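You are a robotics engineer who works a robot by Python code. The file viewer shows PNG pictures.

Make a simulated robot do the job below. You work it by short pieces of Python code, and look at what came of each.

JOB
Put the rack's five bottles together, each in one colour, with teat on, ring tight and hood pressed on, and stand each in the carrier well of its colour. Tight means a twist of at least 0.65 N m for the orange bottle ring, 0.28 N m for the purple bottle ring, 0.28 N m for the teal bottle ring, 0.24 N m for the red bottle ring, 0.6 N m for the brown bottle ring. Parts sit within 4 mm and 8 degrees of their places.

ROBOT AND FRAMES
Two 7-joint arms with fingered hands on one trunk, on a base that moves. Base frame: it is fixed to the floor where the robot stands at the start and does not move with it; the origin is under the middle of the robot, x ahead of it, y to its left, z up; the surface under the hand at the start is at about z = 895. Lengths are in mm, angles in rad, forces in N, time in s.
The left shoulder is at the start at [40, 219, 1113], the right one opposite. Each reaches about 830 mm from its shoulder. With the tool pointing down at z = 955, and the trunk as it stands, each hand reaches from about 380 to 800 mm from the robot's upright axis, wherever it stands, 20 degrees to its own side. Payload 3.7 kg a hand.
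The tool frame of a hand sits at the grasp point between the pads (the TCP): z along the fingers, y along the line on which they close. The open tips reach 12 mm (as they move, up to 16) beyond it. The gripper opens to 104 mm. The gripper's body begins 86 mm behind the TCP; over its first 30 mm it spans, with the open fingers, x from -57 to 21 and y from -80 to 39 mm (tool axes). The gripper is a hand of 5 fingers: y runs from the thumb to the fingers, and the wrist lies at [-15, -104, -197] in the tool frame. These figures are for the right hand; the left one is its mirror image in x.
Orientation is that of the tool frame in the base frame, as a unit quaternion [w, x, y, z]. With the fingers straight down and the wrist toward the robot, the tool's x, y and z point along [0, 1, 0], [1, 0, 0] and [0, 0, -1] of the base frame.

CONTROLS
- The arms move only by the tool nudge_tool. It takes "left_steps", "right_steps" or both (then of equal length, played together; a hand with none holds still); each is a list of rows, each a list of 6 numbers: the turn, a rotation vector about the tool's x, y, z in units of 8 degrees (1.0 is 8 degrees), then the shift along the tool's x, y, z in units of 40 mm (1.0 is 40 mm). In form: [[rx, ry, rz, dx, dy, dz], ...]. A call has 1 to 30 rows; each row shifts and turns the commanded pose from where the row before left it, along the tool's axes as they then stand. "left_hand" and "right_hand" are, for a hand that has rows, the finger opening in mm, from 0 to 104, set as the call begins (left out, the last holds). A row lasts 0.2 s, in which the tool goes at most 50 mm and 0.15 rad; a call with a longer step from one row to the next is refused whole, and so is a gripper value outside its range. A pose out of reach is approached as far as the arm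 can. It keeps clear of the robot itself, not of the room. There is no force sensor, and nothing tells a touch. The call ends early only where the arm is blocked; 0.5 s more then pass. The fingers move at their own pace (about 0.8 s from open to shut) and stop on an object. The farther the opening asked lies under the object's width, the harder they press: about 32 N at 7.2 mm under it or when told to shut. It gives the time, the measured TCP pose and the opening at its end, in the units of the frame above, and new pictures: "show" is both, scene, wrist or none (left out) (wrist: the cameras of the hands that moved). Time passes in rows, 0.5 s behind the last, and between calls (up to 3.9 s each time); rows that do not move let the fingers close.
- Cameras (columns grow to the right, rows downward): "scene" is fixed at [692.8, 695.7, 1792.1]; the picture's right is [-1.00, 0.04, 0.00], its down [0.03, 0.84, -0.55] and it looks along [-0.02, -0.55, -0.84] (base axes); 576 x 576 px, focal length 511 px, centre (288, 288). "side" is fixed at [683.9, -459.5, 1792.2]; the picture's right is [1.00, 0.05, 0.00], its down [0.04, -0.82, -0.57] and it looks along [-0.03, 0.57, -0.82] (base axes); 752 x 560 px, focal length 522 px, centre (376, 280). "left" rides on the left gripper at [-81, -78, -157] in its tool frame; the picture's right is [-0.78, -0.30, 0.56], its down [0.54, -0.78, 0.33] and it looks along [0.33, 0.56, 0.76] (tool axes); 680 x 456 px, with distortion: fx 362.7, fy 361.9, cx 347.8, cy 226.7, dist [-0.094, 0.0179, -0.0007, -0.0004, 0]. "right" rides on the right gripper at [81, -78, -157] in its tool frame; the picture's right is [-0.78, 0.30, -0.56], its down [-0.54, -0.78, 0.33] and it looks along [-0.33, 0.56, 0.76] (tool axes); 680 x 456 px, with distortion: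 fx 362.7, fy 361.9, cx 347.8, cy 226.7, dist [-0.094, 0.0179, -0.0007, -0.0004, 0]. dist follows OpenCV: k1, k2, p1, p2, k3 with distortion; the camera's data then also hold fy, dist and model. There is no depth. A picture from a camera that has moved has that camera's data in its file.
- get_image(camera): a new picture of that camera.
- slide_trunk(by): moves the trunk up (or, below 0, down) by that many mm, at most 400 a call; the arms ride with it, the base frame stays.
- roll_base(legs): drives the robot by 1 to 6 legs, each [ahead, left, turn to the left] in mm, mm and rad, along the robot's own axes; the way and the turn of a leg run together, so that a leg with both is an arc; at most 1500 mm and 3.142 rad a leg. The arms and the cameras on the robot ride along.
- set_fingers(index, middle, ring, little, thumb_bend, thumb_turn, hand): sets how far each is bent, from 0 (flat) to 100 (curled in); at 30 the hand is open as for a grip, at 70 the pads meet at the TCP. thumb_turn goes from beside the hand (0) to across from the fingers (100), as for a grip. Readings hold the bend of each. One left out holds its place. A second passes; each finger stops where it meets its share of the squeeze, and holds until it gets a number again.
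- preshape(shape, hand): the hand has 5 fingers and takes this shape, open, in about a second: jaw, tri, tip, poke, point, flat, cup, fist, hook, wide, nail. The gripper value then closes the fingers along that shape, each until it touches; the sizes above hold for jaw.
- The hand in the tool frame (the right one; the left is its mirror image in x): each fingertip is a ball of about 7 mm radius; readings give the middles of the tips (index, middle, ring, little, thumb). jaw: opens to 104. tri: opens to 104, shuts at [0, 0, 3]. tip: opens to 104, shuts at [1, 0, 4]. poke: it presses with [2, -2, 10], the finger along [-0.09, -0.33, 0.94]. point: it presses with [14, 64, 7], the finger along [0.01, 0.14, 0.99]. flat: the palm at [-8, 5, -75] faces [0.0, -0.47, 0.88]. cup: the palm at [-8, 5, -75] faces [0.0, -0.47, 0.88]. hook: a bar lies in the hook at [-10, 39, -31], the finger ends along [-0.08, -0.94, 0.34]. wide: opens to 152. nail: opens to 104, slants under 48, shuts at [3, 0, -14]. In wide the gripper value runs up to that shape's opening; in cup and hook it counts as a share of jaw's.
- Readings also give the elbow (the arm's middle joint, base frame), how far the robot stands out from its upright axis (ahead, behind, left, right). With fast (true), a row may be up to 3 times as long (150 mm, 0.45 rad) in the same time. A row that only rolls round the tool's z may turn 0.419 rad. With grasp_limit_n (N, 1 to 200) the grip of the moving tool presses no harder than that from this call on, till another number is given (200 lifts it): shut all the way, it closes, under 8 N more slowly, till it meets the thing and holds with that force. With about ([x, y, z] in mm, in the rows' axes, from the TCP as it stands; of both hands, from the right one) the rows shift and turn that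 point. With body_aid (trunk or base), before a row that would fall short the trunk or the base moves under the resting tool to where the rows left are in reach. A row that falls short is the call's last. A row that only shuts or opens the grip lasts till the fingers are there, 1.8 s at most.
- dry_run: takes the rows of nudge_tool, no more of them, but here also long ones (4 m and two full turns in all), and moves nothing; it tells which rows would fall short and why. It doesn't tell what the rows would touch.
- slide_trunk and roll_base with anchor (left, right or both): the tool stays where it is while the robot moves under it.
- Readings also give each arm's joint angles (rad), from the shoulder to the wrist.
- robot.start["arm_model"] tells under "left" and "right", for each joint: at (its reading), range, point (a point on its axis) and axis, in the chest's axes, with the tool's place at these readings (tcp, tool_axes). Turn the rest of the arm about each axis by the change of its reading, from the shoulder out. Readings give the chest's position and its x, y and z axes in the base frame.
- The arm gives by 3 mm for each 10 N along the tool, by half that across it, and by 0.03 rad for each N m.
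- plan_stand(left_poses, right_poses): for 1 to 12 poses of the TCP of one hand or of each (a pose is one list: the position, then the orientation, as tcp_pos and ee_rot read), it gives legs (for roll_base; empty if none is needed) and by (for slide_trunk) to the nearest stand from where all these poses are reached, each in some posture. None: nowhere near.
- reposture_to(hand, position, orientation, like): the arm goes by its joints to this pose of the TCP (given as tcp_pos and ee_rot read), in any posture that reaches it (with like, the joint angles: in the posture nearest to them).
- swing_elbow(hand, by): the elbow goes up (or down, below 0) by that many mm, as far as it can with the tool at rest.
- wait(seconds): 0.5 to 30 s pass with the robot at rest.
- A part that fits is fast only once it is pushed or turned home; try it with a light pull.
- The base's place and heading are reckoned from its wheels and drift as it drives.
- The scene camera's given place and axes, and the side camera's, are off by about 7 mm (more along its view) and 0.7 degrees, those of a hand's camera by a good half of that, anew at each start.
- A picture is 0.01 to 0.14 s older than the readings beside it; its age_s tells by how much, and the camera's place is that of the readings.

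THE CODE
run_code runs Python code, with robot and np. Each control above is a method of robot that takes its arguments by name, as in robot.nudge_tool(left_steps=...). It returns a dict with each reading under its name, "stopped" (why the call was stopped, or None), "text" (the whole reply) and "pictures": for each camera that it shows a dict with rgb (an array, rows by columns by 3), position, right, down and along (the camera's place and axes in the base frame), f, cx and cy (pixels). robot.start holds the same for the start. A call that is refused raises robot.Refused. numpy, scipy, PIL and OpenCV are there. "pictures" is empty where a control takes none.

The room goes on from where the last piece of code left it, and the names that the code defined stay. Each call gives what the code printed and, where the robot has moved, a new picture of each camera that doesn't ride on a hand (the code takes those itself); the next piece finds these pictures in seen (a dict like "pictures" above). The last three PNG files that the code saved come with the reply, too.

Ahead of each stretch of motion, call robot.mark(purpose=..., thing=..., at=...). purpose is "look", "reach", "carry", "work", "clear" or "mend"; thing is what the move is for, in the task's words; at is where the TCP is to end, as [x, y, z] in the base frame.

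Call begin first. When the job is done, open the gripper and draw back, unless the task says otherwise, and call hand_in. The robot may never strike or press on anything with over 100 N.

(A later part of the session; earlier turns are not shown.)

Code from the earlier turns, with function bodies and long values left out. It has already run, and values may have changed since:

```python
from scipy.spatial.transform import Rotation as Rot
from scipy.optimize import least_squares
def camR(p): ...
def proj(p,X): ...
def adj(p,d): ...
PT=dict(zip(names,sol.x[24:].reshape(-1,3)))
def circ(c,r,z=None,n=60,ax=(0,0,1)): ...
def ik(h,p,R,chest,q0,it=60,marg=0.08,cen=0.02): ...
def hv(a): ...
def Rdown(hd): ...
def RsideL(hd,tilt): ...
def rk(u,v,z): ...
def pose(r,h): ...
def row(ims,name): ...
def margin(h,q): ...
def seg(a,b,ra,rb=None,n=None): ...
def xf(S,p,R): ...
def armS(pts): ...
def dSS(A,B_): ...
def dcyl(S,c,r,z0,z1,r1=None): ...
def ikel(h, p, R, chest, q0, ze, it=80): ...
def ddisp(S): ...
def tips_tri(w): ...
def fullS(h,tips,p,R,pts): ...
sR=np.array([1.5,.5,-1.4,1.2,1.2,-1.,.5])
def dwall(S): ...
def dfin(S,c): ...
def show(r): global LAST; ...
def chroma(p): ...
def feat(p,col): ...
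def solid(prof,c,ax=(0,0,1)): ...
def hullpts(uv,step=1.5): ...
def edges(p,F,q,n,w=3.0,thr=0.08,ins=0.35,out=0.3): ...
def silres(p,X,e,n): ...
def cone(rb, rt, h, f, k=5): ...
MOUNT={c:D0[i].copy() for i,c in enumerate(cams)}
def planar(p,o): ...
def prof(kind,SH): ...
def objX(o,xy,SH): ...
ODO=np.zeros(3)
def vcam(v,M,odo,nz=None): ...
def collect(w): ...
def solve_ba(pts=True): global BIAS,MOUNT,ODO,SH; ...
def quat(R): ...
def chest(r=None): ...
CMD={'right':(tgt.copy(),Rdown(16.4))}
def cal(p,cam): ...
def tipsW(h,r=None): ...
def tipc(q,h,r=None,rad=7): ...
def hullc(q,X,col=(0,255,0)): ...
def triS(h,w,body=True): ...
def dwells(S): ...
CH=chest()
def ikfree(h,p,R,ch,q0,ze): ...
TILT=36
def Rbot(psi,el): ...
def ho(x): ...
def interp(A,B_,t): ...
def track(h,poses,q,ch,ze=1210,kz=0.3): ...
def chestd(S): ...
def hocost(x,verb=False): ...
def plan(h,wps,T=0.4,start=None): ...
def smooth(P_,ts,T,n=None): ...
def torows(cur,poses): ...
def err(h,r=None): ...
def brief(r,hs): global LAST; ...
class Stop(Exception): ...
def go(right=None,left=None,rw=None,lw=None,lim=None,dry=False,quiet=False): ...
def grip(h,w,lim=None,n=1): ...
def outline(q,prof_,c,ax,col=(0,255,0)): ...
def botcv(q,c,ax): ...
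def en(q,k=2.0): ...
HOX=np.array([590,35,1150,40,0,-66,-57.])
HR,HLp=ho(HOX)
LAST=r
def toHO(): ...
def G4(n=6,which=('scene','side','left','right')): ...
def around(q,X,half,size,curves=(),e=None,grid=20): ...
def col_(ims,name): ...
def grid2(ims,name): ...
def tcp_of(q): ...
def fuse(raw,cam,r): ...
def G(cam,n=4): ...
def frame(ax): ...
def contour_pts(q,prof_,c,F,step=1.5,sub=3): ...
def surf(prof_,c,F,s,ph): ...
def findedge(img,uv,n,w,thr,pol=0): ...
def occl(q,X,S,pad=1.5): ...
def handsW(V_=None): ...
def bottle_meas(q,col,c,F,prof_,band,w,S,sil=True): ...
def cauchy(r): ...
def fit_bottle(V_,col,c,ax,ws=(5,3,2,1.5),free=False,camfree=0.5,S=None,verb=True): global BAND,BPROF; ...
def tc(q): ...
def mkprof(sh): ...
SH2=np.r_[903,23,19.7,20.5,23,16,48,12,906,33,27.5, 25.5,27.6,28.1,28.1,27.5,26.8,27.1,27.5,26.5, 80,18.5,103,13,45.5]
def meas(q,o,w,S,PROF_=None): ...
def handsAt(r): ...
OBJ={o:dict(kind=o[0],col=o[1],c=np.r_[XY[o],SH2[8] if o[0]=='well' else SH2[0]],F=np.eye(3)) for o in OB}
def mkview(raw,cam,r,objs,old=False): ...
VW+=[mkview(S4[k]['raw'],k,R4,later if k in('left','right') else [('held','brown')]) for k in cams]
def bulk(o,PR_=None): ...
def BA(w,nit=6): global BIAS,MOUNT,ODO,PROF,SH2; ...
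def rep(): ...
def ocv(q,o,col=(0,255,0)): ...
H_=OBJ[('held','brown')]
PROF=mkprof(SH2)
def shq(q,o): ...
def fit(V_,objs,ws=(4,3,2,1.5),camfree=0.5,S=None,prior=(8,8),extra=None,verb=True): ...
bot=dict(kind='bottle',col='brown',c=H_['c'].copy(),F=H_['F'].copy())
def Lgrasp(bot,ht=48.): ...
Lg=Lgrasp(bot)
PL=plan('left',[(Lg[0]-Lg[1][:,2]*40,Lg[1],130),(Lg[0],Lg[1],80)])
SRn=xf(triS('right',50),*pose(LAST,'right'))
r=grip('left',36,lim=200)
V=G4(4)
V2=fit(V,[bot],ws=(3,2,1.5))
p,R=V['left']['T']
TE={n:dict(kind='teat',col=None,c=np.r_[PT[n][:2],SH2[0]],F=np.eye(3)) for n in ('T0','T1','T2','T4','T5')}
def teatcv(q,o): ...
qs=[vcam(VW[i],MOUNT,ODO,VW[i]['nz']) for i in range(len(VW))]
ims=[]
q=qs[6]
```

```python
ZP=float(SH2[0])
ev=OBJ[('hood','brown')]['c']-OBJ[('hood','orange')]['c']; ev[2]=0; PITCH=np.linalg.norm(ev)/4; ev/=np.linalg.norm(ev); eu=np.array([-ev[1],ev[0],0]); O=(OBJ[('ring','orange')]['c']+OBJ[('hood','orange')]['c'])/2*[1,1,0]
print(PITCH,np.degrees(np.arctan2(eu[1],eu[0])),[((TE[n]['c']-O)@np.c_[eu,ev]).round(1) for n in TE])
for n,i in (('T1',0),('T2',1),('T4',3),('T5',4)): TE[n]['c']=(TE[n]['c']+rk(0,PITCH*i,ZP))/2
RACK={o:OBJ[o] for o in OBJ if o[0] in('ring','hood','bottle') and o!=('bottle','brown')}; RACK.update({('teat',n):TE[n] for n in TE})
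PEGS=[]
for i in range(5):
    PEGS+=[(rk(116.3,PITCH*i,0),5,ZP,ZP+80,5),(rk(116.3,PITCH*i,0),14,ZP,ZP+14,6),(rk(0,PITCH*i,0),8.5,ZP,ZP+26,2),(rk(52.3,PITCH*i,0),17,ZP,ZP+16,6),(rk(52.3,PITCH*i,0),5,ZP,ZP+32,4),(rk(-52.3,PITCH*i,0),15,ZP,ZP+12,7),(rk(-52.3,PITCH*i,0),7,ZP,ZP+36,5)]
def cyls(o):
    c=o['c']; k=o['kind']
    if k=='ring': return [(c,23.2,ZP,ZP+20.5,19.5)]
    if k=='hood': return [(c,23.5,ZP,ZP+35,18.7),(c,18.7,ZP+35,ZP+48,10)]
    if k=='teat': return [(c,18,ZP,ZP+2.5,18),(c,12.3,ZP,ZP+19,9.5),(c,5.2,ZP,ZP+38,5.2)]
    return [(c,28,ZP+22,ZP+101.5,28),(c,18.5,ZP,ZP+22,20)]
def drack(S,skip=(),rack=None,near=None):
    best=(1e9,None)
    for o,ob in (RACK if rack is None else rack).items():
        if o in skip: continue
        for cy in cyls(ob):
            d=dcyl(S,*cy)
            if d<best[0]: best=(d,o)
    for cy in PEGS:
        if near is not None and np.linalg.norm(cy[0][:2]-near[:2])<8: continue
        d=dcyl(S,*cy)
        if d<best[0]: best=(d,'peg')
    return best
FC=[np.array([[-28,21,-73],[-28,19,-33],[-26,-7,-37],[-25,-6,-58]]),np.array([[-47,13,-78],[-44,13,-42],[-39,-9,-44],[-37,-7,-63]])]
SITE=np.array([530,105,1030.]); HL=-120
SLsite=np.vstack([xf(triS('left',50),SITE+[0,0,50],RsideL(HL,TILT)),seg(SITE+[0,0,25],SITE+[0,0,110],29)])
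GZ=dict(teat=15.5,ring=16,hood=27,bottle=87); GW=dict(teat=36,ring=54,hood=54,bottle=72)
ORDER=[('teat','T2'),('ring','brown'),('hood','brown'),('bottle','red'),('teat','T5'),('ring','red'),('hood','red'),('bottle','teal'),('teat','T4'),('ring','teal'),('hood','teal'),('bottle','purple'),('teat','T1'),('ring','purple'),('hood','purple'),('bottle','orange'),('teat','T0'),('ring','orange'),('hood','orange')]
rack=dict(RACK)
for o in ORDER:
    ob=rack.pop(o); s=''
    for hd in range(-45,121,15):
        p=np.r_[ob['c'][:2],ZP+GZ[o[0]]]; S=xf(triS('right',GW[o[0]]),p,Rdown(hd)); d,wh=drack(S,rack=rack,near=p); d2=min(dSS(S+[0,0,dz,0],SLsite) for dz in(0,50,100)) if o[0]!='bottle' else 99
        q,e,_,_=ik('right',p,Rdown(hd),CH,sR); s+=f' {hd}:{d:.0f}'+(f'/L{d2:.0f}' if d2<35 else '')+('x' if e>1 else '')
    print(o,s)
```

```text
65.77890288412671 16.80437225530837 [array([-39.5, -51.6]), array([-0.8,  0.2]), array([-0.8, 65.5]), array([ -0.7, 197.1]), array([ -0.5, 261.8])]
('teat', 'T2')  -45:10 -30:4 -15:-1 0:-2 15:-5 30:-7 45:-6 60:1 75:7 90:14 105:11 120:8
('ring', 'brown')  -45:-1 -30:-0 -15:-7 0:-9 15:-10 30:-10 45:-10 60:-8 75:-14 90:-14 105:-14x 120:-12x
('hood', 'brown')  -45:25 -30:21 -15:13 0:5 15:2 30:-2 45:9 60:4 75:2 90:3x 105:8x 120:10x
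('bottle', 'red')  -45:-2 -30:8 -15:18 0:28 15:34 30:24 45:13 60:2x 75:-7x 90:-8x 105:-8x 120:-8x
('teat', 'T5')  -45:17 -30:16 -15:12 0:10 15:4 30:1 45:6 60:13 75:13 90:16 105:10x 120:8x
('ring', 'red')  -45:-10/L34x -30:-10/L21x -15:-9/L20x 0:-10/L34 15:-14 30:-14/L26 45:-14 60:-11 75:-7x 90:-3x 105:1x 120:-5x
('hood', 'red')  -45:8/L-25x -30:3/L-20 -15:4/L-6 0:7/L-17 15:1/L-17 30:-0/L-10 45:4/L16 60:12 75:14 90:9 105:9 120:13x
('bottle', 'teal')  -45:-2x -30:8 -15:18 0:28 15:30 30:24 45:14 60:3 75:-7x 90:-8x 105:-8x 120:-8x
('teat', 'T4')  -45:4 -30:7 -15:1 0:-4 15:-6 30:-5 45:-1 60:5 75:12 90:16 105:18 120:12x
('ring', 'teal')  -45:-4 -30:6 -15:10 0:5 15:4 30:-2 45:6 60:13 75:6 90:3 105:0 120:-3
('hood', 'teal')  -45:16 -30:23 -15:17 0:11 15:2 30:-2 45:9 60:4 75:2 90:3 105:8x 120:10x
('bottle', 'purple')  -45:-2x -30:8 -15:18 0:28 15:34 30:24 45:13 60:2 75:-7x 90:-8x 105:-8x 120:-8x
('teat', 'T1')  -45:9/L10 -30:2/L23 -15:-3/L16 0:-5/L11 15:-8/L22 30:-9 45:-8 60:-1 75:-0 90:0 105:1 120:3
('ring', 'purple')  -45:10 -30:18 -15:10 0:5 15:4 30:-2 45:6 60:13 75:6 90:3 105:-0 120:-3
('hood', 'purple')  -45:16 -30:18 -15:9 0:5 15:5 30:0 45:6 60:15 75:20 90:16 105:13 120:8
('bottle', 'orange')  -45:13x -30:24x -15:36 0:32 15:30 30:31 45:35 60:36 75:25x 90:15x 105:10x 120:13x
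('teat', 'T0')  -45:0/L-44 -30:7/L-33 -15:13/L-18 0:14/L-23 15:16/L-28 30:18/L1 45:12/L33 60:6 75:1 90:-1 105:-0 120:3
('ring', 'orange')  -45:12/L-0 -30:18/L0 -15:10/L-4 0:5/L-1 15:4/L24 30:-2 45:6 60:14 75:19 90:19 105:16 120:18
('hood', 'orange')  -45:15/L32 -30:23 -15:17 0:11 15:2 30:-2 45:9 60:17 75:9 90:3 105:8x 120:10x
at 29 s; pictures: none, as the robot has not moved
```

```python
def inhand(o,h,T=None):
    p,R=T or pose(LAST,h); return (R.T@(o['c']-p),R.T@o['F'])
def heldS(kind,rel,T):
    c=T[0]+T[1]@rel[0]; a=T[1]@rel[1][:,2]
    if kind=='bottle': return np.vstack([seg(c+a*20,c+a*58,29),seg(c+a*80,c+a*90,20)])
    if kind=='full': return np.vstack([seg(c+a*20,c+a*58,29),seg(c+a*80,c+a*122,23,19)])
    return seg(c+a*8,c+a*dict(teat=14,ring=11,hood=28)[kind],dict(teat=17,ring=22,hood=23)[kind])
def upright(rel,base,hd):
    """left TCP pose that stands the held bottle upright at base, with the hand at heading hd"""
    a=rel[1][:,2]; f=np.array([0,0,1.])-a*a[2]; f/=np.linalg.norm(f); R=np.c_[hv(hd),hv(hd+90),[0,0,1]]@np.c_[f,np.cross(a,f),a].T
    return np.array(base,float)-R@rel[0],R
def check(PR=None,PL=None,rw=60,lw=50,rheld=None,lheld=None,skip=(),every=2):
    n=max(len(PR or []),len(PL or [])); PR=list(PR or []); PL=list(PL or [])
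    PR+=[PR[-1] if PR else CMD['right']]*(n-len(PR)); PL+=[PL[-1] if PL else CMD['left']]*(n-len(PL))
    qR=np.array(LAST['right_joint angles']);qL=np.array(LAST['left_joint angles']); ch=chest(); o=[]; QR=[];QL=[]
    for i in range(n):
        Q,eR,ptR=track('right',[PR[i]],qR,ch,kz=0); qR=Q[-1]; Q,eL,ptL=track('left',[PL[i]],qL,ch,kz=0); qL=Q[-1]
        SR=np.vstack([xf(triS('right',rw),*PR[i]),armS(ptR)[-9:]]+([heldS(*rheld,PR[i])] if rheld else [])); SL=np.vstack([xf(triS('left',lw),*PL[i]),armS(ptL)[-9:]]+([heldS(*lheld,PL[i])] if lheld else []))
        o.append([dSS(SR,SL),drack(SR,skip)[0],drack(SL)[0],ddisp(np.vstack([SL,armS(ptL)])),chestd(np.vstack([SR,SL])),margin('right',qR)*100,margin('left',qL)*100,max(eR,eL)])
    o=np.array(o); print(n,'rows')
    for k,nm in enumerate(['R-L','R-rack','L-rack','disp','chest','mgR','mgL','ikerr']):
        if k<2: print(' ',nm,o[:,k].round().astype(int).tolist())
        else: print(' ',nm,round(o[:,k].min() if k<7 else o[:,k].max()),end='')
    print('\n  end R',qR,ptR[3].round(),'L',qL,ptL[3].round())
BREL=inhand(bot,'left',V['left']['T'])
Ls=upright(BREL,SITE,HL)
def after_ho(tgt,Rt):
    p,R=CMD['right']; b=(p-R[:,2]*42,R); m=interp(b,(tgt,Rt),0.45)
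    PR=plan('right',[(b[0],R,110),(m[0]+[-15,-45,25],m[1],200,.72),(tgt,Rt,200,.72)])
    PL=[CMD['left']]*3+plan('left',[(Ls[0],Ls[1],150,.6)])
    return PR,PL
pre=np.r_[TE['T2']['c'][:2],ZP+85]
PR,PL=after_ho(pre,Rdown(90)); check(PR,PL,rw=70,lheld=('bottle',BREL)); go(PR,PL,dry=True);
```

```text
21 rows
  R-L [5, 9, 18, 21, 19, 22, 30, 40, 50, 58, 63, 69, 78, 87, 98, 114, 133, 152, 168, 176, 178]
  R-rack [166, 169, 170, 167, 162, 157, 152, 146, 141, 134, 124, 112, 101, 90, 80, 72, 60, 49, 41, 37, 37]
  L-rack 141  disp 52  chest 62  mgR 25  mgL 40  ikerr 0
  end R [ 1.56  0.38 -1.69  1.11  2.12 -1.01 -0.91] [ 517. -382. 1220.] L [ 1.12  1.2  -1.14  1.83  2.33 -0.98  0.04] [ 256.  423. 1176.]
every row is in reach
left fingertips at the last pose, as now bent (base frame): [[553.0, 83.0, 1085.0], [560.0, 94.0, 1070.0], [556.0, 164.0, 1096.0], [561.0, 174.0, 1091.0], [502.0, 119.0, 1079.0]]
right fingertips at the last pose, as now bent (base frame): [[704.0, -49.0, 987.0], [721.0, -46.0, 987.0], [738.0, -82.0, 1053.0], [750.0, -83.0, 1059.0], [713.0, -110.0, 988.0]]
at 29 s; pictures: scene, side
```

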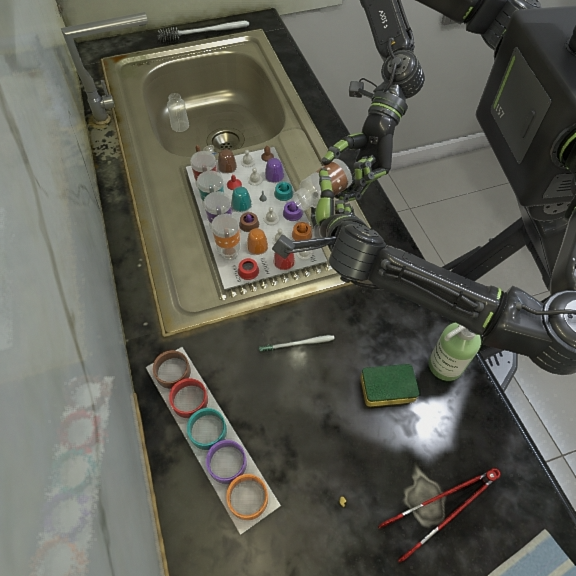

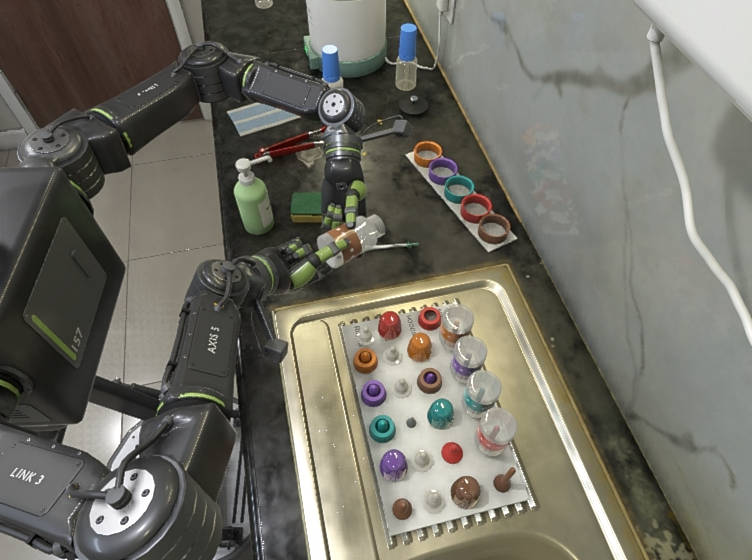

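```python
robot.mark(purpose='clear',thing='brown bottle (right hand lets go)',at=list(CMD['right'][0]))
r=grip('right',72)
robot.mark(purpose='reach',thing='teat for the brown bottle',at=list(np.r_[TE['T2']['c'][:2],ZP+15]))
r=go(PR,PL)
def place(o,rel,T): o['c']=T[0]+T[1]@rel[0]; o['F']=T[1]@rel[1]
V=G4(5); place(bot,BREL,V['left']['T'])
V2=fit({k:V[k] for k in('scene','side','left')},[bot]); BREL=inhand(bot,'left',V['left']['T']); print(BREL[0],BREL[1][:,2])
grid2([around(V2[k],bot['c']+bot['F'][:,2]*50,80,700,ocv(V2[k],bot)) for k in V2]+[around(V['right'],TE['T2']['c']+[0,0,20],100,700,teatcv(V['right'],TE['T2'])+ocv(V['right'],OBJ[('ring','brown')])+ocv(V['right'],OBJ[('ring','purple')]))],'a.png')
```

```text
t30.8 R tcp [598.2, 41.8, 1149.2] err [-1.8 -1.6 -0.8] mrad [-1. -3.  0.] w 72.5 q [ 1.94  0.4  -1.85  2.13  0.76 -0.72 -1.25] el [ 496. -391. 1328.] z1225.5 
   tips [9.6, 43.6, 4.9] [-8.2, 42.5, 4.2] [-0.2, -44.3, 3.1] [42.0, 42.0, 95.0, 97.0, 42.0, 99.0]
t35.3 R tcp [711.6, -76.2, 991.6] err [-1.7  0.   1.4] mrad [ 2. -2. -2.] w 72.5 q [ 1.54  0.39 -1.66  1.13  2.08 -1.01 -0.9 ] el [ 513. -385. 1218.] z1229.8 
t35.3 L tcp [530.7, 106.7, 1080.3] err [0.3 0.4 0.2] mrad [3. 1. 1.] w 42.0 q [ 1.09  1.2  -1.1   1.84  2.31 -0.98  0.04] el [ 251.  420. 1177.] z1229.8 
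bottle brown c [ 528.6  104.3 1030.3] axis [0.01 0.01 1.  ] moved [-0.3 -1.   0.5 -1.1  0.4] sd [0.4 0.4 0.4 0.3 0.2] n {'scene': 36, 'side': 117, 'left': 178}
  cost/n 0.062 cam off {'scene': [0.0, 0.8], 'side': [-0.8, -0.4], 'left': [0.0, -0.5]}
[37.53  0.58 32.45] [-0.79 -0.   -0.62]
at 35 s; pictures: scene, side, a.png
```

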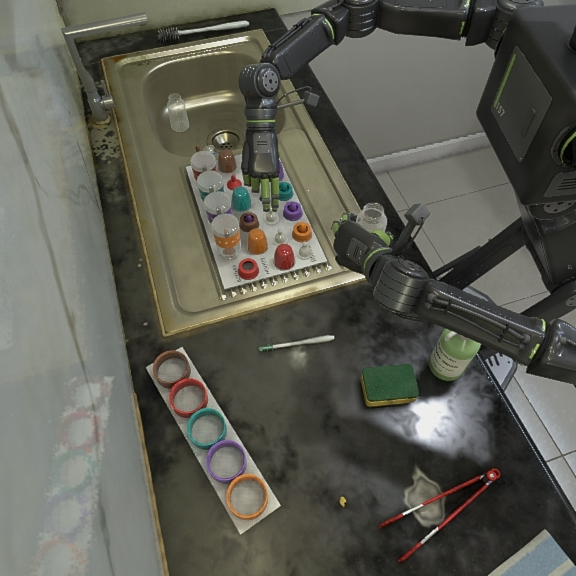

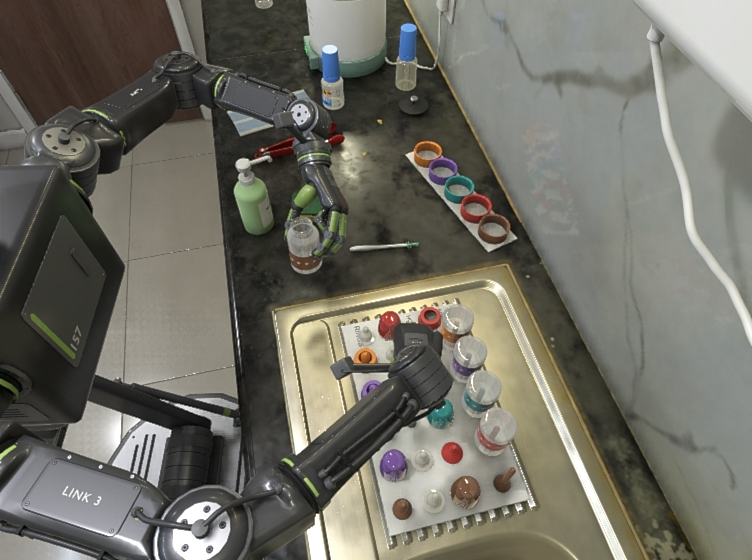

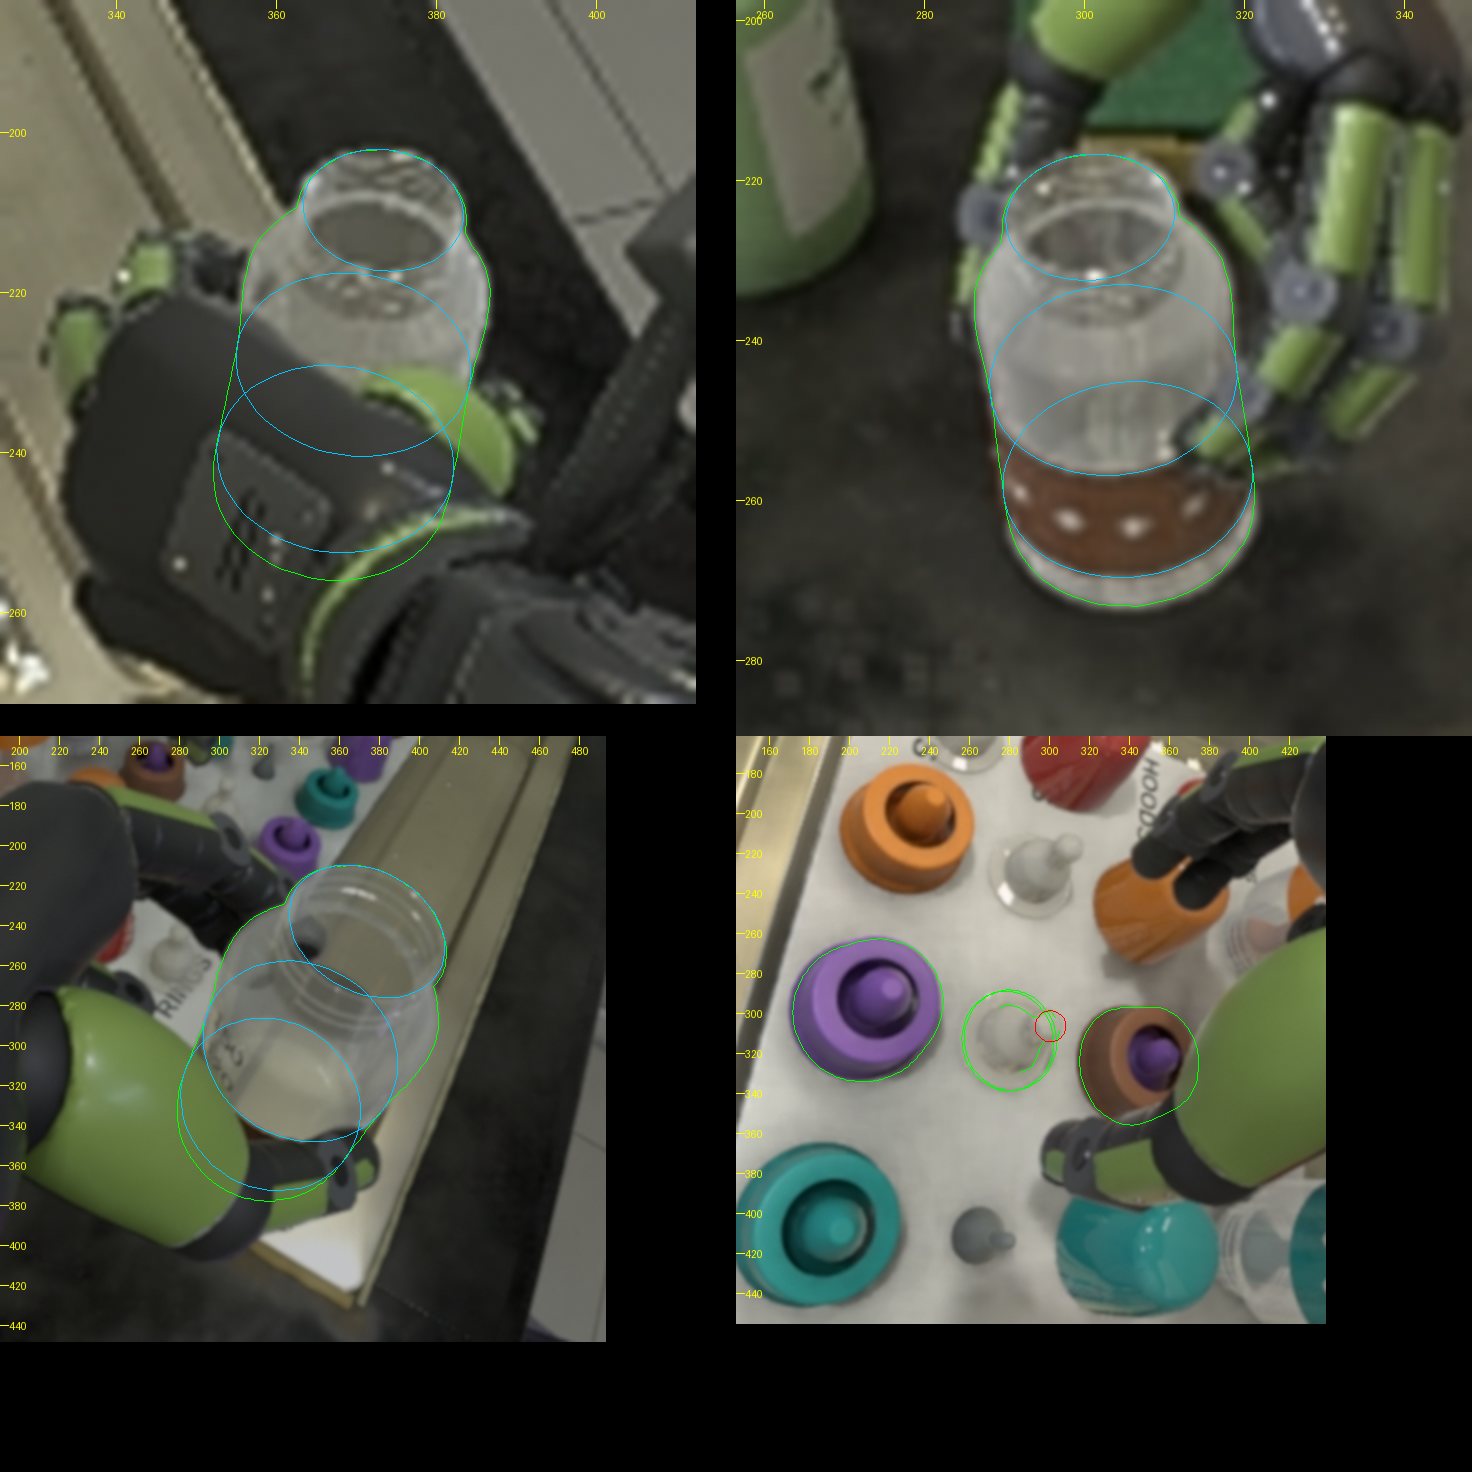

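```python
def locate(q,objs=None,ws=(3,2,1.5),verb=True):
    objs=objs or [o for k,o in RACK.items() if k[0]!='teat']; S=handsAt(LAST); d=np.zeros(6)
    for w in ws:
        qq=adj(q,d); Ms=[]
        for o in objs:
            S_=np.vstack([S]+[bulk(o2) for o2 in objs if o2 is not o and o2['kind']!='well'])
            for kd,s,ph,e,n in meas(qq,o,w,S_):
                if len(s): Ms.append((surf(PROF[kd],o['c'],o['F'],s,ph),e,n))
        X,e,n=[np.vstack(a) for a in zip(*Ms)]
        f=lambda d:np.r_[.3*cauchy(np.sum((proj(adj(q,d),X)-e)*n,1)/(.2+.1*w)),d/[.002,.002,.002,1.2,1.2,1.2]]
        s=least_squares(f,d,x_scale=[.002]*3+[1]*3); d=s.x
    qq=adj(q,d); dR=camR(qq).T@camR(q); p,R=q['T']; T=(qq['position']+dR@(p-q['position']),dR@R); qq['T']=T
    if verb: print('locate n',len(X),'cost/n',round(s.cost/len(X),3),'true-read',(T[0]-p).round(1),'true-cmd',(T[0]-CMD[q['cam']][0]).round(1),'mrad',(1e3*Rot.from_matrix(T[1]@CMD[q['cam']][1].T).as_rotvec()).round(1))
    return qq
VW.append(mkview(V['right']['raw'],'right',LAST,[o for o in RACK if o[0]!='teat'])); VW.append(mkview(V['left']['raw'],'left',LAST,[o for o in RACK if o[0] in('ring','hood')]))
q=locate(V['right']); corr=CMD['right'][0]-q['T'][0]
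Rg=Rdown(90); pg=np.r_[TE['T2']['c'][:2],ZP+15.5]+corr*[1,1,0.5]+Rg@[0.2,0.8,0]
PR=plan('right',[(pg+[0,0,30],Rg,110),(pg,Rg,55)]); print([round(drack(xf(triS('right',w),*P_),[('teat','T2')],near=pg)[0]) for P_,w in zip(PR,np.maximum(36,72-18*np.arange(len(PR))))])
r=go(right=PR,rw=36); print(r['right_fingertips'])
g=G('right',4); q=locate(g); around(q,TE['T2']['c']+[0,0,20],60,1000,teatcv(q,TE['T2'])+tipc(q,'right')).save('a.png')
```

```text
locate n 885 cost/n 0.03 true-read [ 1.2  0.1 -0.3] true-cmd [0.1 0.  1.5] mrad [ 1.6 -4.5 -0.4]
[33, 27, 25, 18, 17, 15, 15]
t37.2 R tcp [713.3, -74.8, 920.1] err [0.3 0.7 0.1] mrad [ 2. -2.  0.] w 36.4 q [ 1.42  0.36 -1.68  1.06  2.06 -0.93 -0.99] el [ 513. -377. 1183.] z1229.7 
[[8.9, 24.4, 4.3], [-9.1, 25.0, 4.4], [-24.1, -6.8, -55.0], [-37.1, -8.1, -61.7], [-0.8, -26.4, 3.0]]
locate n 867 cost/n 0.042 true-read [ 0.4 -0.8  0.5] true-cmd [0.5 0.4 0.7] mrad [ 1.7 -0.8 -0.3]
at 37 s; pictures: scene, side, a.png
```

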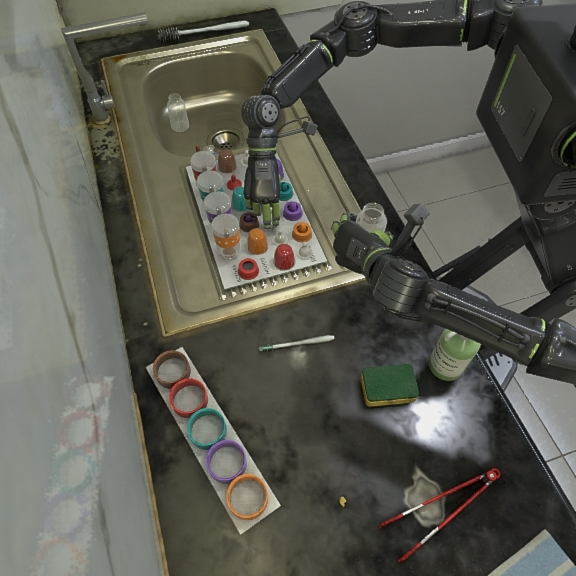

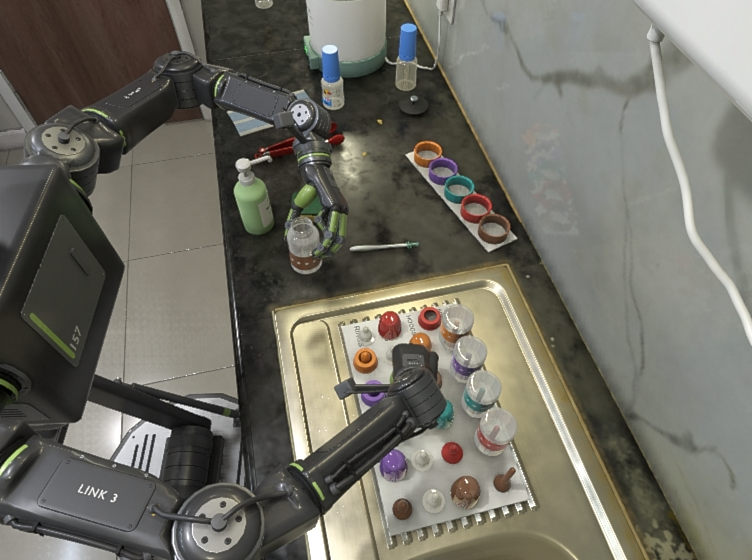

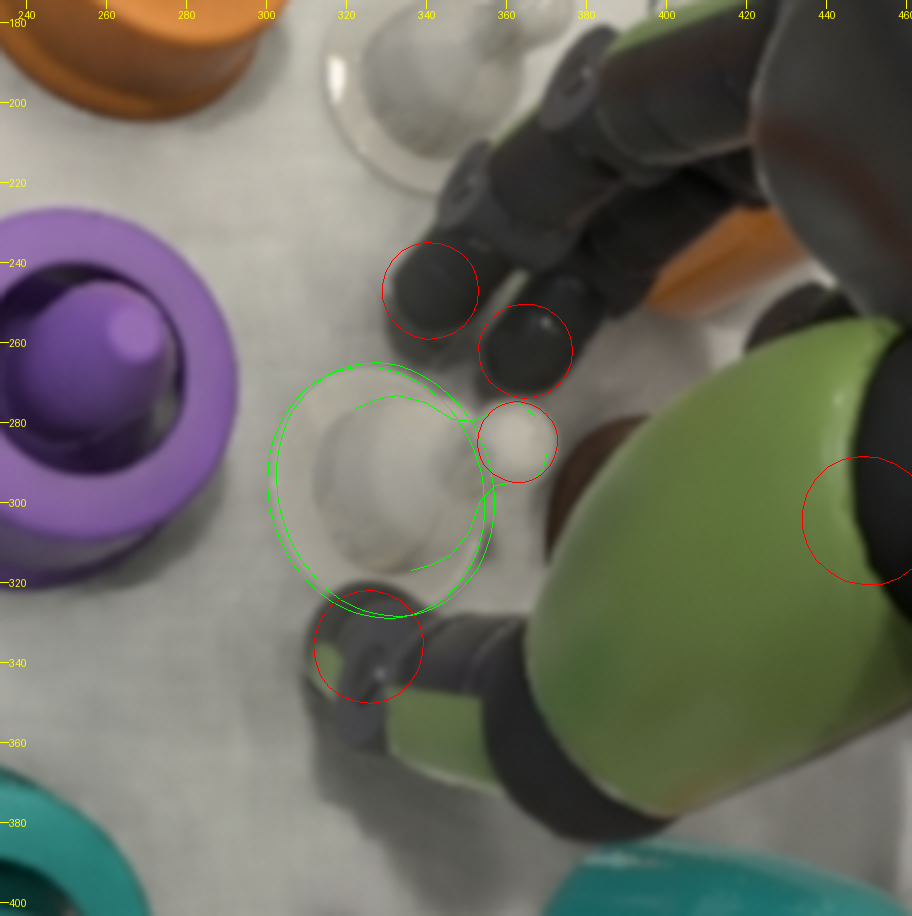

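```python
r=grip('right',8,lim=10)
g=G('right',4); q=locate(g); around(q,TE['T2']['c']+[0,0,20],50,800,teatcv(q,TE['T2'])+tipc(q,'right')).save('a.png')
```

```text
t38.3 R tcp [713.5, -75.2, 920.0] err [0.5 0.3 0. ] mrad [ 2. -2.  0.] w 19.4 q [ 1.42  0.36 -1.68  1.06  2.06 -0.93 -0.99] el [ 513. -377. 1183.] z1229.7 
   tips [9.1, 15.4, 3.8] [-8.2, 15.6, 2.4] [-0.6, -14.9, 2.4] [64.0, 65.0, 98.0, 99.0, 63.0, 100.0]
locate n 864 cost/n 0.042 true-read [ 0.3 -0.8  0.3] true-cmd [ 0.7 -0.1  0.4] mrad [ 1.4 -0.9 -0.6]
at 38 s; pictures: scene, side, a.png
```

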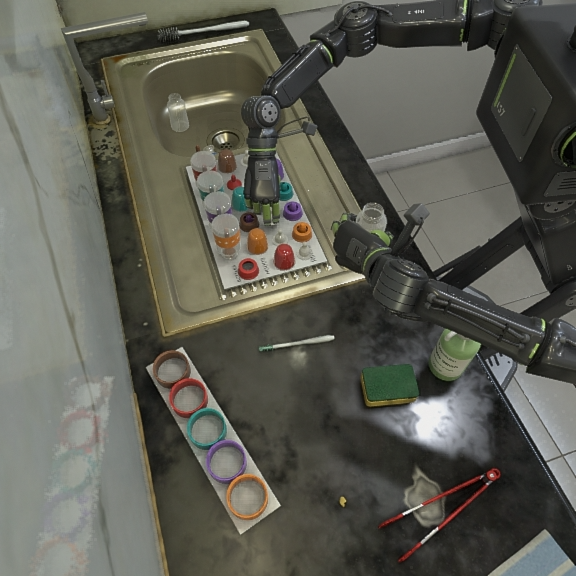

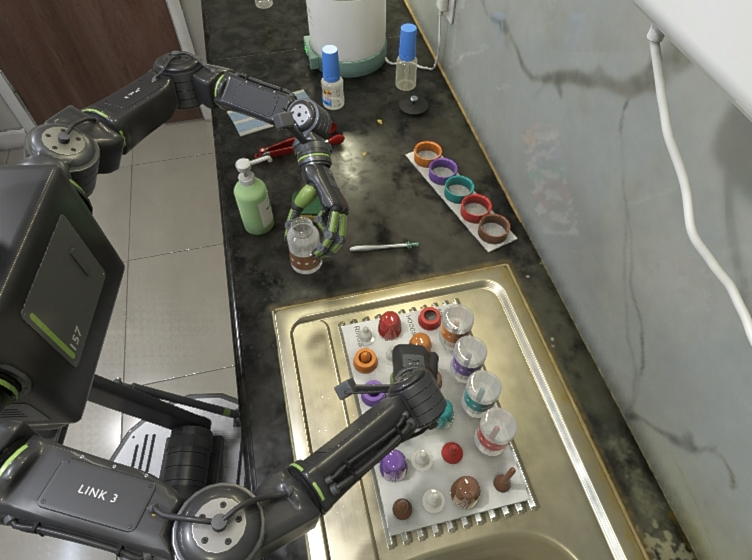

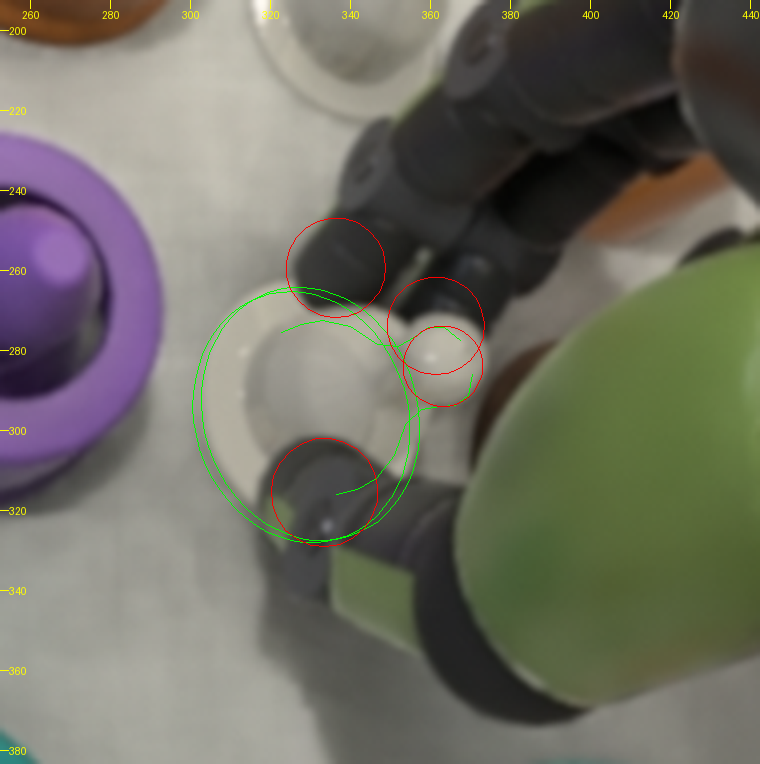

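```python
teat=dict(kind='teat',col=None,c=TE['T2']['c']+[0,1,0],F=np.eye(3)); TREL=inhand(teat,'right',q['T']); print(TREL[0])
RACK.pop(('teat','T2'))
def mouth(b=None): b=b or bot; return b['c']+b['F'][:,2]*SH2[22]
def carry_to_site(tgt,Rt,lift=55,v0=90):
    p,R=CMD['right']; up=p+[0,0,lift]; hi=tgt+[0,0,22]; m=interp((up,R),(hi,Rt),0.42); mid=np.r_[m[0][:2],tgt[2]-8]
    return plan('right',[(p+[0,0,18],R,60),(up,R,v0*1.5),(mid,m[1],215),(hi+(mid-hi)*[.12,.12,0],Rt,200),(tgt,Rt,90)])
Rt=Rdown(90); tgt=mouth()+[0,0,16]-Rt@TREL[0]
PR=carry_to_site(tgt,Rt); check(PR,None,rw=17,rheld=('teat',TREL),lheld=('bottle',BREL))
robot.mark(purpose='carry',thing='teat onto the brown bottle',at=list(tgt-[0,0,16]))
r=go(right=PR); print(r['right_fingertips'])
V=G4(6); place(teat,TREL,V['right']['T'])
grid2([around(V[k],mouth()+[0,0,15],55,700,ocv(V[k],bot)+teatcv(V[k],teat)) for k in V],'a.png')
grid2([around(V[k],mouth()+[0,0,15],55,700,e=1.6) for k in V],'b.png')
```

```text
[ 0.41  0.29 15.19]
15 rows
  R-L [197, 193, 187, 175, 156, 131, 111, 103, 92, 71, 46, 25, 12, 2, -2]
  R-rack [-17, -17, -4, 25, 58, 85, 120, 152, 180, 199, 214, 231, 238, 235, 233]
  L-rack 141  disp 52  chest 107  mgR 48  mgL 55  ikerr 0
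  end R [ 1.98  0.08 -1.65  1.47  2.05 -0.92 -0.12] [ 499. -289. 1354.] L [ 1.08  1.2  -1.1   1.83  2.31 -0.98  0.04] [ 255.  423. 1176.]
t42.3 R tcp [529.7, 105.4, 1164.9] err [-0.7  0.1  2.2] mrad [ 2. -2.  0.] w 19.1 q [ 2.    0.09 -1.67  1.48  2.08 -0.91 -0.13] el [ 493. -294. 1358.] z1227.7 
[[9.1, 15.4, 3.8], [-8.2, 15.6, 2.4], [-25.2, -5.4, -64.0], [-36.9, -6.8, -70.4], [-0.6, -14.9, 2.4]]
at 42 s; pictures: scene, side, a.png, b.png
```

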